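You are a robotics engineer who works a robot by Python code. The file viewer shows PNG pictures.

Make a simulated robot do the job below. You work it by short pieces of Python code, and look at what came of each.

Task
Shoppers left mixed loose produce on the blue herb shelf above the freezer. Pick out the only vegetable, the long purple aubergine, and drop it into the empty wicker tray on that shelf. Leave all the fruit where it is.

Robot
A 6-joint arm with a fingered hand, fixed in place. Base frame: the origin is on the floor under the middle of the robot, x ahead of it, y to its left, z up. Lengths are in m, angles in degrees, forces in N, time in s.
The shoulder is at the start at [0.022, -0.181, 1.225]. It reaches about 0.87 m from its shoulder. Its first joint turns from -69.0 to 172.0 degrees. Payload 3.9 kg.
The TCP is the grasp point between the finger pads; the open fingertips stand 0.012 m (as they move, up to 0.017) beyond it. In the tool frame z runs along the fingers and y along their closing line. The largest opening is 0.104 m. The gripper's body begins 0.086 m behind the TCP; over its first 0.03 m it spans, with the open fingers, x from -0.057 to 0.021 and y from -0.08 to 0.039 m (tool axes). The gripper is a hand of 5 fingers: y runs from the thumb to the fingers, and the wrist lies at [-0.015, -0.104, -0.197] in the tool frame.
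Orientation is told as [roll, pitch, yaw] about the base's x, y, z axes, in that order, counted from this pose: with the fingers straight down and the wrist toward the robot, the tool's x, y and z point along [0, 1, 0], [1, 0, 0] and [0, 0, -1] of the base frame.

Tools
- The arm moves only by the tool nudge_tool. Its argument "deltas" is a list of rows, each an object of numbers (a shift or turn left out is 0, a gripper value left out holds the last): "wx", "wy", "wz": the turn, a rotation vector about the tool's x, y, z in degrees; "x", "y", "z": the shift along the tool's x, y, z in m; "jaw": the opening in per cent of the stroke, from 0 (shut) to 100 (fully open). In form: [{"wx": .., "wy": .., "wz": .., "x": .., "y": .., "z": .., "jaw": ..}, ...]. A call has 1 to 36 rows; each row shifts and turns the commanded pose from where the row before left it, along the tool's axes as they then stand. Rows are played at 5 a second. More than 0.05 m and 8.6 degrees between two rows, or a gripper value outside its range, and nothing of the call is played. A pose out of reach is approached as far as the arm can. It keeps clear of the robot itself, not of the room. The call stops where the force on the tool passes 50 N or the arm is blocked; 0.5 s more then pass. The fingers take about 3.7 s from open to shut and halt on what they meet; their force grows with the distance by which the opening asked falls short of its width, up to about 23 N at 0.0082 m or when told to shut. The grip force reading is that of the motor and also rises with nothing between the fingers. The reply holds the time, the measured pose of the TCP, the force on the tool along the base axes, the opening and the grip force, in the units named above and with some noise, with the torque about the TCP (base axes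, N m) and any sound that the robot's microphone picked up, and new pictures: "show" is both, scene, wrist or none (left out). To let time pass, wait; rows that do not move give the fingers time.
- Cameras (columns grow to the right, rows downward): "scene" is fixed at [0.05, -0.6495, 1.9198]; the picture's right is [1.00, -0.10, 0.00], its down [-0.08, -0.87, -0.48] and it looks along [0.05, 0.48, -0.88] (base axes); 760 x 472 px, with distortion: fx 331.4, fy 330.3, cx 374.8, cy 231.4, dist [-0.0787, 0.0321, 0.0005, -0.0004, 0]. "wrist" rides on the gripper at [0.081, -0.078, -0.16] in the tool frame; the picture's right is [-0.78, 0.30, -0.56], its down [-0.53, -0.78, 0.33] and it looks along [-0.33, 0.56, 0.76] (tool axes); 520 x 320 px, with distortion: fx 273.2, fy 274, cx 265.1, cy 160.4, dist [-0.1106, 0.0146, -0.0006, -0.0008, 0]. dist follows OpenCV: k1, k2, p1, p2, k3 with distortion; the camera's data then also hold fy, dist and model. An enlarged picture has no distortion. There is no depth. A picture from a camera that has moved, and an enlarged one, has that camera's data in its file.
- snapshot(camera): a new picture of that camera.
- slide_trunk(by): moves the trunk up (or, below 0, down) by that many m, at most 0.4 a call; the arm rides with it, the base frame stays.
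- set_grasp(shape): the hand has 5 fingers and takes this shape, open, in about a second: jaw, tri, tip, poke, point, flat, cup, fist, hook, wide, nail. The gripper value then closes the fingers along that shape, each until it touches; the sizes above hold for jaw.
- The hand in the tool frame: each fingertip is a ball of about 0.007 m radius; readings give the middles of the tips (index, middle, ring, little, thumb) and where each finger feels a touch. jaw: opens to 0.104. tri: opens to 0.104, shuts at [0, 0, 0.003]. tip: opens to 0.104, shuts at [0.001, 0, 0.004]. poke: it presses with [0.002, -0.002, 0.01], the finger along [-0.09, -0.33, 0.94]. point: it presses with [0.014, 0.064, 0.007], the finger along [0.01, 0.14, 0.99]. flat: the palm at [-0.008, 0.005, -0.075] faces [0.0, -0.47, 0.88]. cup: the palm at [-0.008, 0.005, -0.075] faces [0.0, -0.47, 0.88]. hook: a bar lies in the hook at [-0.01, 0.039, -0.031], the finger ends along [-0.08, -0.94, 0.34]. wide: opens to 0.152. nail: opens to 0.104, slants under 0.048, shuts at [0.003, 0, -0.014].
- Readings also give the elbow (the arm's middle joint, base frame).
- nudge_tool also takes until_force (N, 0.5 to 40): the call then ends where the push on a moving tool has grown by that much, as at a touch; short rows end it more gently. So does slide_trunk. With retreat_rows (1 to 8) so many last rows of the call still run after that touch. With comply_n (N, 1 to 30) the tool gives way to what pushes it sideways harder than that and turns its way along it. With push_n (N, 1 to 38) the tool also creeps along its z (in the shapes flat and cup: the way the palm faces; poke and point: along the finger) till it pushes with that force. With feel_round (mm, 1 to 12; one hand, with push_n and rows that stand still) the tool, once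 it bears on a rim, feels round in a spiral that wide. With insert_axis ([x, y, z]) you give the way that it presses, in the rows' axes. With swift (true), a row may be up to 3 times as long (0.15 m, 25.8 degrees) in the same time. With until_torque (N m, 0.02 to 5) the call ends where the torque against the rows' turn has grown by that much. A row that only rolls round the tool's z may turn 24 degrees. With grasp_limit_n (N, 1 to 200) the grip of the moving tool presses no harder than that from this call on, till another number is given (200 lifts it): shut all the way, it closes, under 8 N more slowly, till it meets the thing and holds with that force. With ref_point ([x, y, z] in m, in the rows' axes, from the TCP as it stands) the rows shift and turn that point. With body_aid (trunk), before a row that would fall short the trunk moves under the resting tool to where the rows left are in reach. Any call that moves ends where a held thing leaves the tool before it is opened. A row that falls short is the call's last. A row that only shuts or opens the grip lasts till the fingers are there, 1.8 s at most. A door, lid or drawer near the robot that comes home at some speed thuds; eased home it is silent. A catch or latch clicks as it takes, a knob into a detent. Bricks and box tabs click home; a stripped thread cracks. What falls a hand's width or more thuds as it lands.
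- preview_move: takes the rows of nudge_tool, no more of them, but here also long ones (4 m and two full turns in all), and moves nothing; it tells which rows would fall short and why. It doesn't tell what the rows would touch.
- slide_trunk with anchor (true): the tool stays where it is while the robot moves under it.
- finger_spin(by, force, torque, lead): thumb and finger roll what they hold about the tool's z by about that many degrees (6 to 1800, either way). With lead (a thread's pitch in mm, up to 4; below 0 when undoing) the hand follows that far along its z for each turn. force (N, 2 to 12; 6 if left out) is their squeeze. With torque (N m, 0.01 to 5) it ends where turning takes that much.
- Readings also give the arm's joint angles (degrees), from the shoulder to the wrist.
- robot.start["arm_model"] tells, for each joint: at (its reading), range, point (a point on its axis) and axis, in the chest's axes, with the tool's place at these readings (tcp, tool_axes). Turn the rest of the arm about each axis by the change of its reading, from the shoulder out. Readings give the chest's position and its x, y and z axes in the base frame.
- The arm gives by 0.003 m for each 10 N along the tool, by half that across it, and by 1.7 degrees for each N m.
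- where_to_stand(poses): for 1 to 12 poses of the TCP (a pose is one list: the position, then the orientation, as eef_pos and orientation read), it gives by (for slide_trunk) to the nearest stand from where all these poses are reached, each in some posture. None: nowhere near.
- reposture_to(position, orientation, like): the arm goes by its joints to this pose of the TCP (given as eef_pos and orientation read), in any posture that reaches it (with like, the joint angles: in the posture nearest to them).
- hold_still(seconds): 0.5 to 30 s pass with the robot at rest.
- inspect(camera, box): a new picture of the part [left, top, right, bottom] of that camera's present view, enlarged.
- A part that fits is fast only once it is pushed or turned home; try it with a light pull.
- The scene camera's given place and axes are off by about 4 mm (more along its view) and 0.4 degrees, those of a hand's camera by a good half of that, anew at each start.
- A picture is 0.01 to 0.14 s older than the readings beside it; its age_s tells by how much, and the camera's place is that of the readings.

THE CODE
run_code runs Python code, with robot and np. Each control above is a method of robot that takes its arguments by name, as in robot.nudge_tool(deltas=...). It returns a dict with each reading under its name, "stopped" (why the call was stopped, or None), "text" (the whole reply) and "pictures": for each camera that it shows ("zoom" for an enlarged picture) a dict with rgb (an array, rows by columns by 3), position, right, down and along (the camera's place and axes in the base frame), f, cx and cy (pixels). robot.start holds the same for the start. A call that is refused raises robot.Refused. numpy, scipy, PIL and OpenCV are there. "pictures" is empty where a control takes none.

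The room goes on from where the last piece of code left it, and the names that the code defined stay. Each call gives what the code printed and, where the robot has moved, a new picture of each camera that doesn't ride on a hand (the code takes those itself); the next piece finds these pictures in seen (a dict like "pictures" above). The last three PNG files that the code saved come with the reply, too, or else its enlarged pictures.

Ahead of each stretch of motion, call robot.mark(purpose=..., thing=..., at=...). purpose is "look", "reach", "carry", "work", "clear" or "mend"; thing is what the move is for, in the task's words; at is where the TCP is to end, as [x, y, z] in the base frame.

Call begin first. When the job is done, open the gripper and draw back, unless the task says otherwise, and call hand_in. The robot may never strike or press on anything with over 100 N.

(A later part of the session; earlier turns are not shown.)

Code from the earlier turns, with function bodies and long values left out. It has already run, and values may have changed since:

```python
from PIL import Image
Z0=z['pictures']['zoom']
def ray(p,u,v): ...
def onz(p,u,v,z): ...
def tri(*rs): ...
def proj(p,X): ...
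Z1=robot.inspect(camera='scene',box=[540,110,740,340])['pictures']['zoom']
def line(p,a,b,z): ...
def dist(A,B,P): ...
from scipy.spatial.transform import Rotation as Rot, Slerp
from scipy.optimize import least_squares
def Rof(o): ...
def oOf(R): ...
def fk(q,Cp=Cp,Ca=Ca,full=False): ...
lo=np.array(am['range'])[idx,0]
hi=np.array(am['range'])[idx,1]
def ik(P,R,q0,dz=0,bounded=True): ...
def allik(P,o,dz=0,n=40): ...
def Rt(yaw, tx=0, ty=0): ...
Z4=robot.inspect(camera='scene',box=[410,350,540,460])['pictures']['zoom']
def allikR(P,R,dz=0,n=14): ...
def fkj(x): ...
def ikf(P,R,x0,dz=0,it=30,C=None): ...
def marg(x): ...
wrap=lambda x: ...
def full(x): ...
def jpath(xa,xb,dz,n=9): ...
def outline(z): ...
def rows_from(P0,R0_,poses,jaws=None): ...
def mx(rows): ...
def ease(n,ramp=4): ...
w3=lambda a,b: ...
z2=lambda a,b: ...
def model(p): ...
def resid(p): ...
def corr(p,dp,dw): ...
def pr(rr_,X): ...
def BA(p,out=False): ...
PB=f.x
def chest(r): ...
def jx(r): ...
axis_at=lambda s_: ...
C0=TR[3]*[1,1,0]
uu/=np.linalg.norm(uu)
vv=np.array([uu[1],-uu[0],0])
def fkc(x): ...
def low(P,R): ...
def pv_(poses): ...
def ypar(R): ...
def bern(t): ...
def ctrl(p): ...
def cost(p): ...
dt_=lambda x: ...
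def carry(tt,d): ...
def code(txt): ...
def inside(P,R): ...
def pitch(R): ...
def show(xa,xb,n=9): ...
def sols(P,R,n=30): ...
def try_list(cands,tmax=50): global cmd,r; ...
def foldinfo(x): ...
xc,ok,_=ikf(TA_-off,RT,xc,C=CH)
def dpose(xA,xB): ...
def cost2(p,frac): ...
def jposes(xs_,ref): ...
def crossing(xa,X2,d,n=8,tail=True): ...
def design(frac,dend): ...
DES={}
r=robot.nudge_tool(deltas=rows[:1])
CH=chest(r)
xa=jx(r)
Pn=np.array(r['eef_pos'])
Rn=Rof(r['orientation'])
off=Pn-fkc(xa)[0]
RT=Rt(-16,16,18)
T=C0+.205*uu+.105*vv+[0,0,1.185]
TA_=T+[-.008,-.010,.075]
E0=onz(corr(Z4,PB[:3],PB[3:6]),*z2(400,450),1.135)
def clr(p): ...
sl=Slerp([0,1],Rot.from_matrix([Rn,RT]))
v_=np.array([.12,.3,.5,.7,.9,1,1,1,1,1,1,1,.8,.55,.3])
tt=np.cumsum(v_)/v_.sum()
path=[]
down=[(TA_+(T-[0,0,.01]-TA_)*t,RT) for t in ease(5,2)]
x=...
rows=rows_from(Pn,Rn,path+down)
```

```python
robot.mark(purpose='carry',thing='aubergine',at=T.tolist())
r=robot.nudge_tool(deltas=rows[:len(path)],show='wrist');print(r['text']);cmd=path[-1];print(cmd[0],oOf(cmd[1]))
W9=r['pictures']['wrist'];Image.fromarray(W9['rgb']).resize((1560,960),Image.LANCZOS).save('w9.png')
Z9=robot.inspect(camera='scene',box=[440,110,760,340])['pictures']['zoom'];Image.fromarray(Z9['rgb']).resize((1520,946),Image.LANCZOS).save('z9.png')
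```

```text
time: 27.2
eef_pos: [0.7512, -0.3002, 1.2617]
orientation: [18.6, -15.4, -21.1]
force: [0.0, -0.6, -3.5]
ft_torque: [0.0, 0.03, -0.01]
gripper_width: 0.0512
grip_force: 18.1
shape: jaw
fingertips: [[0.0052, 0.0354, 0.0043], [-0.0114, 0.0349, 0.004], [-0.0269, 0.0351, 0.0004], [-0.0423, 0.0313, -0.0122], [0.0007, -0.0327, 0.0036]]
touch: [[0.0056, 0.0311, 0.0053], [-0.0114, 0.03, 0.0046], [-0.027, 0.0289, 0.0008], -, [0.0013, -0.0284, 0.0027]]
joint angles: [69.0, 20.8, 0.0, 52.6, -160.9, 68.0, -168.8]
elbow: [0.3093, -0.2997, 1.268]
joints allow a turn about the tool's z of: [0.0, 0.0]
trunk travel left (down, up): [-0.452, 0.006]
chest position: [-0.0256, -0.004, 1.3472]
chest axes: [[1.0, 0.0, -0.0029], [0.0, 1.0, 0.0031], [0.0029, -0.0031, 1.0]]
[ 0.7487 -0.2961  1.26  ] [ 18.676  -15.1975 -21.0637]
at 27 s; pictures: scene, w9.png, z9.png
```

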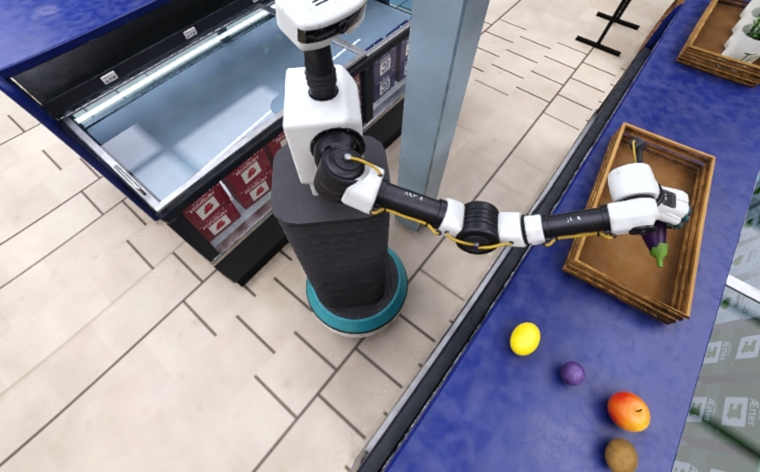

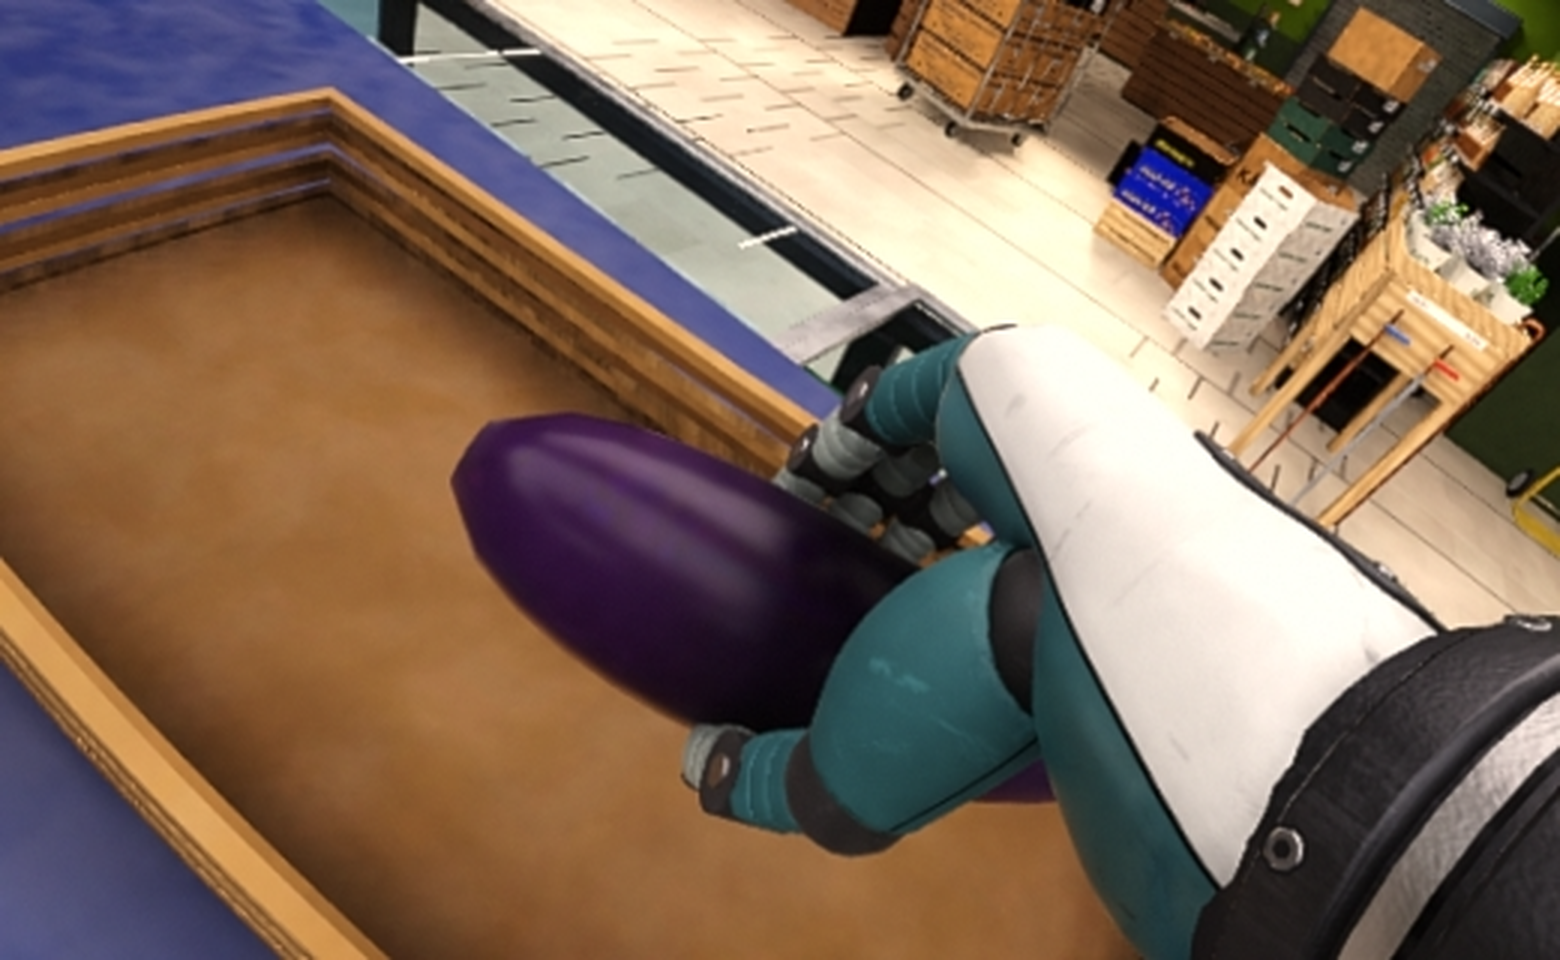

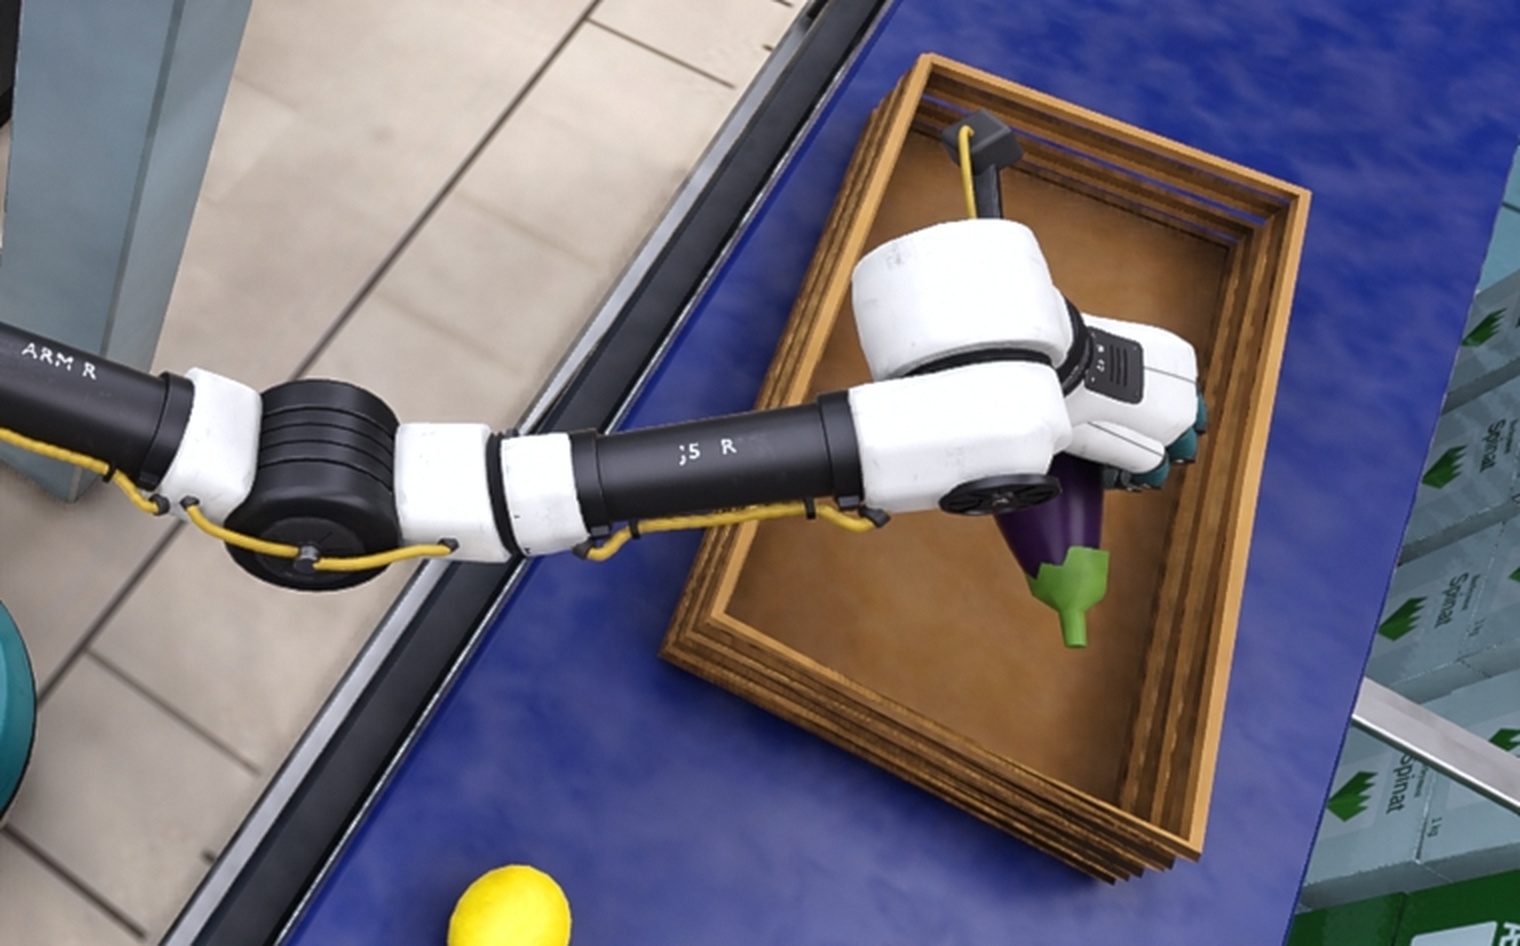

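```python
w9=corr(W9,PB[6:9],PB[9:12]);z9=corr(Z9,PB[:3],PB[3:6])
fl=tri(ray(w9,*w3(330,192)),ray(z9,*z2(1228,250)));print('floor',fl,'rim',tri(ray(w9,*w3(333,87)),ray(z9,*z2(1311,191))))
Pn=np.array(r['eef_pos']);Rn=Rof(r['orientation'])
Pq=np.array([.758,-.290,1.197]);print('wall margin',inside(Pq,Rn).min(),'low',low(Pq,Rn))
d1=[(Pn+(Pq-Pn)*t,Rn) for t in ease(5,2)];d2=[(Pq-[0,0,.004*k],Rn) for k in range(1,8)]
rows=rows_from(Pn,Rn,d1+d2);pv=robot.preview_move(deltas=rows)['text'];print(pv)
if pv.startswith('every') and inside(Pq,Rn).min()>.02 and fl[0][2]<1.16:
    robot.mark(purpose='carry',thing='aubergine',at=[.758,-.290,1.175])
    r=robot.nudge_tool(deltas=rows[:5]);print(r['eef_pos'],r['force'],r['stopped'])
    if r['stopped'] is None and r['force'][2]<-1:
        r=robot.nudge_tool(deltas=rows[5:],until_force=2.5,show='wrist');print(r['text'])
        Image.fromarray(r['pictures']['wrist']['rgb']).resize((1040,640),Image.LANCZOS).save('w10.png')
```

```text
floor (array([ 1.0633, -0.1231,  1.164 ]), [0.0003424301681556999, 0.0003424301681555313]) rim (array([ 1.0756, -0.1193,  1.2176]), [0.0026411898152811936, 0.002641189815281411])
wall margin 0.05391849629660113 low 1.164236044497163
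every row is in reach
fingertips at the last pose, as now bent (base frame): [[0.79, -0.294, 1.175], [0.786, -0.308, 1.171], [0.78, -0.324, 1.169], [0.768, -0.339, 1.175], [0.728, -0.274, 1.157]]
at 27 s; pictures: scene
```

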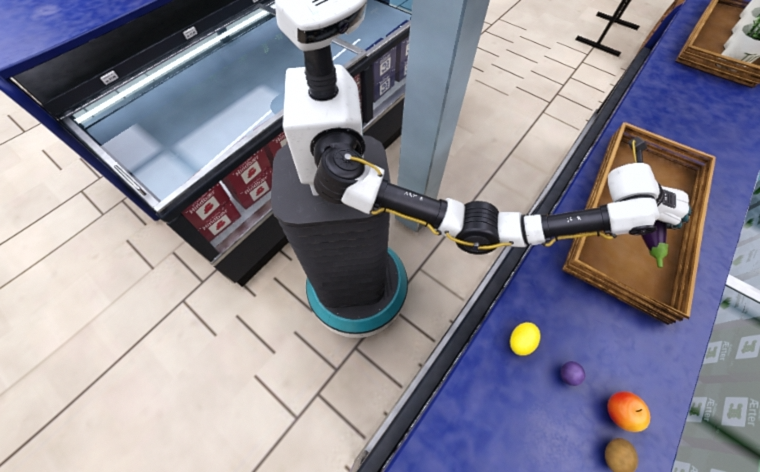

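```python
Pq=np.array([.758,-.291,1.206])
d1=[(Pn+(Pq-Pn)*t,Rn) for t in ease(4,2)];d2=[(Pq-[0,0,.004*k],Rn) for k in range(1,10)]
rows=rows_from(Pn,Rn,d1+d2);pv=robot.preview_move(deltas=rows)['text'];print(pv)
if pv.startswith('every'):
    robot.mark(purpose='carry',thing='aubergine',at=[.758,-.291,1.183])
    r=robot.nudge_tool(deltas=rows[:4]);print(r['eef_pos'],r['force'],r['stopped'])
    if r['stopped'] is None and r['force'][2]<-1:
        r=robot.nudge_tool(deltas=rows[4:],until_force=2.5,show='wrist');print(r['text'])
        Image.fromarray(r['pictures']['wrist']['rgb']).resize((1040,640),Image.LANCZOS).save('w10.png')
```

```text
every row is in reach
fingertips at the last pose, as now bent (base frame): [[0.79, -0.295, 1.176], [0.786, -0.309, 1.171], [0.78, -0.325, 1.17], [0.768, -0.34, 1.175], [0.727, -0.275, 1.158]]
[0.7568, -0.2905, 1.2069] [-0.5, 0.1, -3.0] None
time: 30.9
eef_pos: [0.7569, -0.2892, 1.1965]
orientation: [18.8, -16.3, -21.3]
force: [-0.2, -2.3, 6.8]
ft_torque: [-0.16, -0.1, -0.02]
gripper_width: 0.0313
grip_force: 5.4
shape: jaw
fingertips: [[0.006, 0.0181, 0.0029], [-0.011, 0.0263, 0.0033], [-0.0278, 0.029, 0.0], [-0.0419, 0.0291, -0.0115], [0.0004, -0.011, 0.0007]]
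touch: [-, [-0.0143, 0.0235, 0.0102], -, -, [-0.0054, -0.0109, 0.0092]]
joint angles: [62.2, 19.8, 0.0, 52.4, -160.5, 60.3, -168.6]
elbow: [0.2999, -0.2914, 1.2318]
joints allow a turn about the tool's z of: [0.0, 0.0]
trunk travel left (down, up): [-0.452, 0.006]
chest position: [-0.0278, -0.003, 1.3481]
chest axes: [[1.0, -0.0001, -0.0014], [0.0001, 1.0, 0.0028], [0.0014, -0.0028, 1.0]]
stopped in row 6: the force on the tool changed by as much as was asked; the commanded pose now lies on the row's line, as far along as the tool got
at 31 s; pictures: scene, w10.png
```

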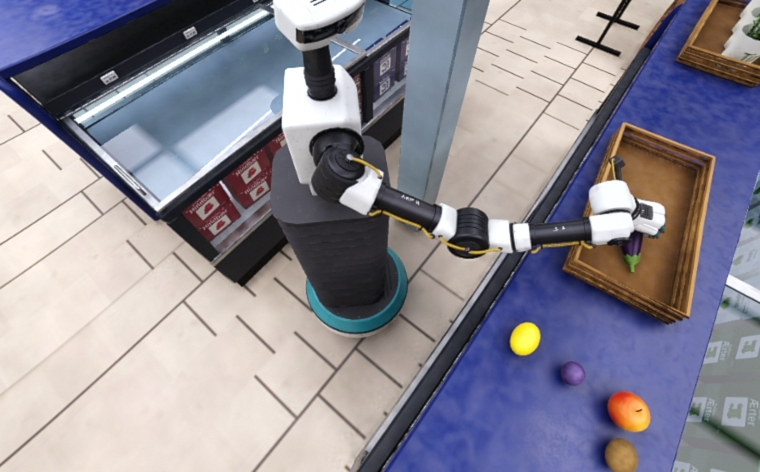

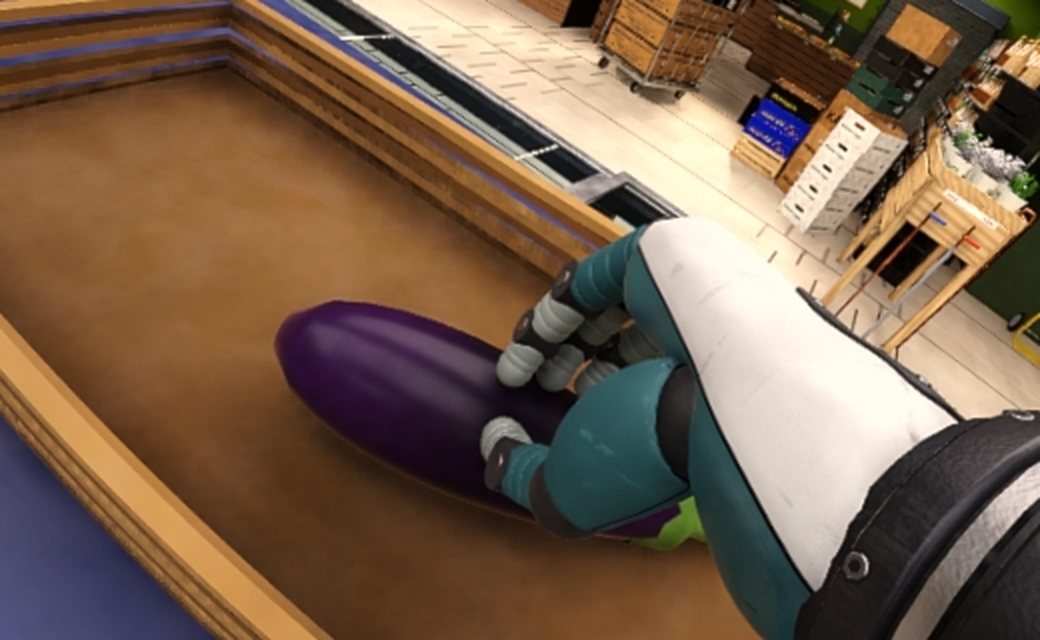

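```python
Pn=np.array(r['eef_pos']);Rn=Rof(r['orientation'])
PE=Pn+[-.075,-.02,.145]
poses=[(Pn+[0,0,.002],Rn),(Pn+[0,0,.006],Rn)]
for t in ease(8,3):
    P=Pn+(PE-Pn)*t**2;P[2]=Pn[2]+.006+(PE[2]-Pn[2]-.006)*t;poses.append((P,Rn))
rows=rows_from(Pn,Rn,poses,[85]*len(poses));pv=robot.preview_move(deltas=rows)['text'];print(mx(rows),pv)
if pv.startswith('every'):
    robot.mark(purpose='clear',thing='aubergine',at=PE.tolist())
    r=robot.nudge_tool(deltas=rows,show='wrist');print(r['text'])
    Image.fromarray(r['pictures']['wrist']['rgb']).resize((1040,640),Image.LANCZOS).save('w11.png')
```

```text
(np.float64(0.030220141370358396), np.float64(0.0)) every row is in reach
fingertips at the last pose, as now bent (base frame): [[0.701, -0.309, 1.338], [0.702, -0.326, 1.334], [0.701, -0.344, 1.333], [0.693, -0.36, 1.339], [0.671, -0.304, 1.329]]
time: 34.0
eef_pos: [0.6836, -0.3092, 1.3332]
orientation: [18.6, -15.4, -21.3]
force: [-0.2, 0.0, 0.0]
ft_torque: [0.01, 0.0, 0.03]
gripper_width: 0.0884
grip_force: 0.1
shape: jaw
fingertips: [[0.0068, 0.0506, 0.004], [-0.011, 0.0515, 0.0043], [-0.0277, 0.052, -0.0004], [-0.0429, 0.0523, -0.0163], [-0.0004, -0.052, 0.0029]]
joint angles: [68.0, 26.1, 0.0, 70.9, -157.1, 85.0, -164.5]
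elbow: [0.2996, -0.3267, 1.2658]
joints allow a turn about the tool's z of: [10.0, 0.0]
trunk travel left (down, up): [-0.452, 0.006]
chest position: [-0.0291, -0.0051, 1.3475]
chest axes: [[1.0, 0.0, -0.0021], [0.0, 1.0, 0.0031], [0.0021, -0.0031, 1.0]]
at 34 s; pictures: scene, w11.png
```

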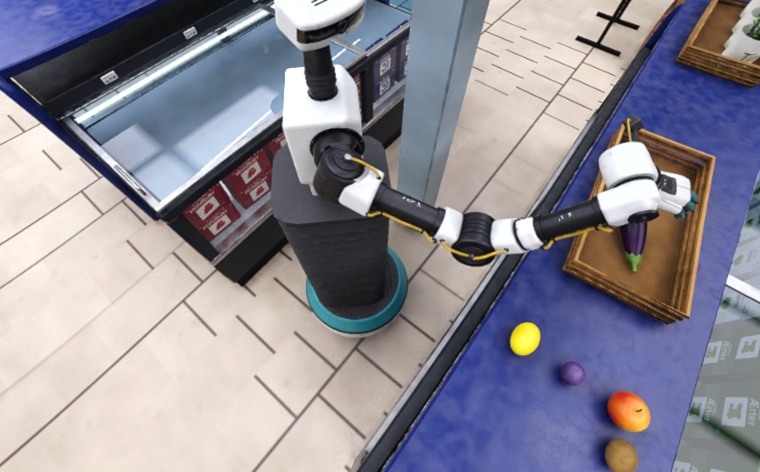

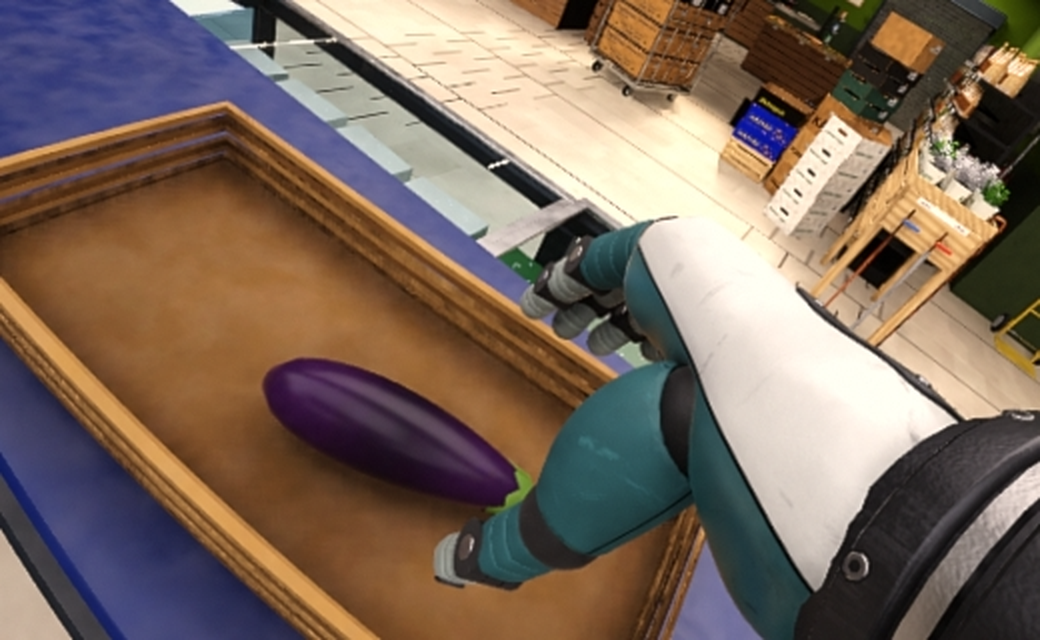

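```python
Za=robot.inspect(camera='scene',box=[400,300,680,472])['pictures']['zoom']
Zb=robot.inspect(camera='scene',box=[540,110,740,340])['pictures']['zoom']
Image.fromarray(np.vstack([np.hstack([Z0['rgb'],Za['rgb']]),np.hstack([Z1['rgb'],Zb['rgb']])])).save('cmp.png')
Image.fromarray(robot.snapshot(camera='wrist')['pictures']['wrist']['rgb']).resize((1040,640),Image.LANCZOS).save('w12.png')
```

```text
at 34 s; pictures: cmp.png, w12.png
```

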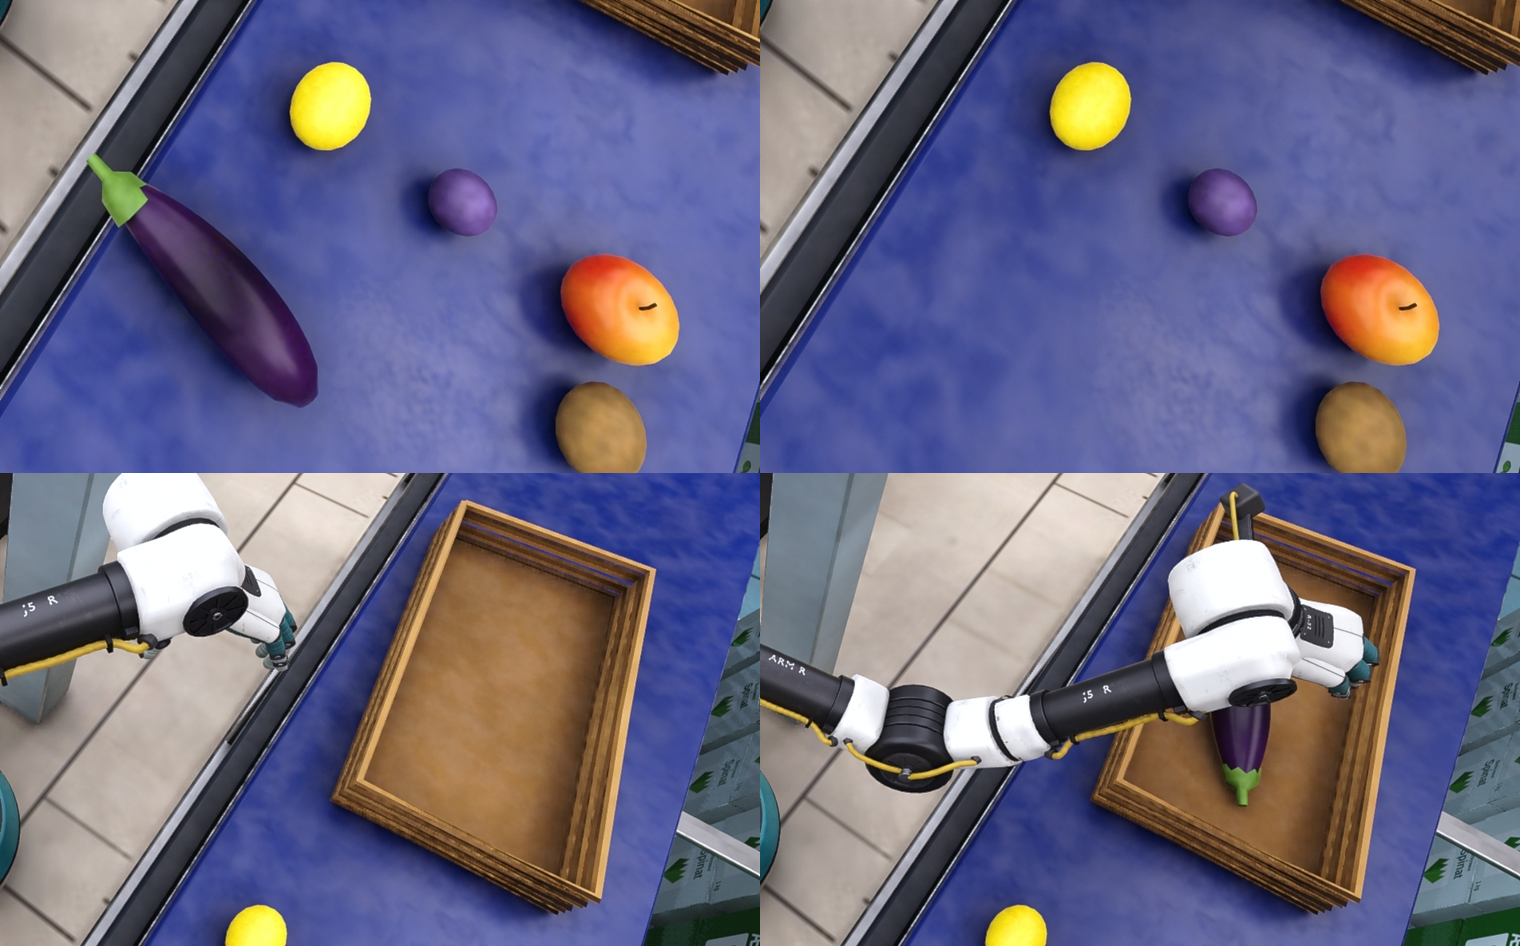

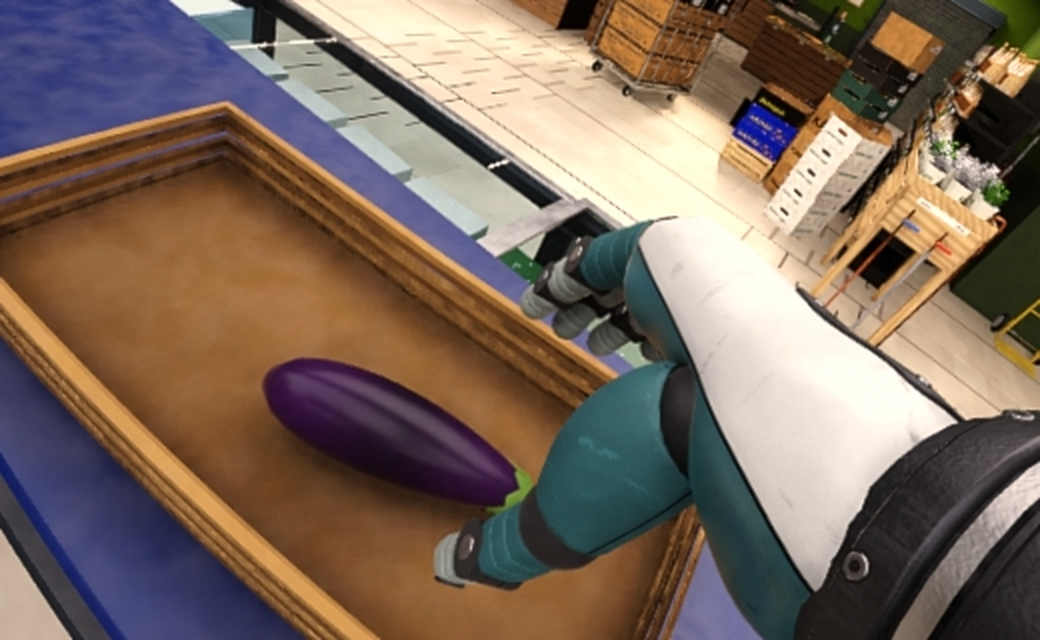

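Request:
hand_in()

```text
Handed in.
```

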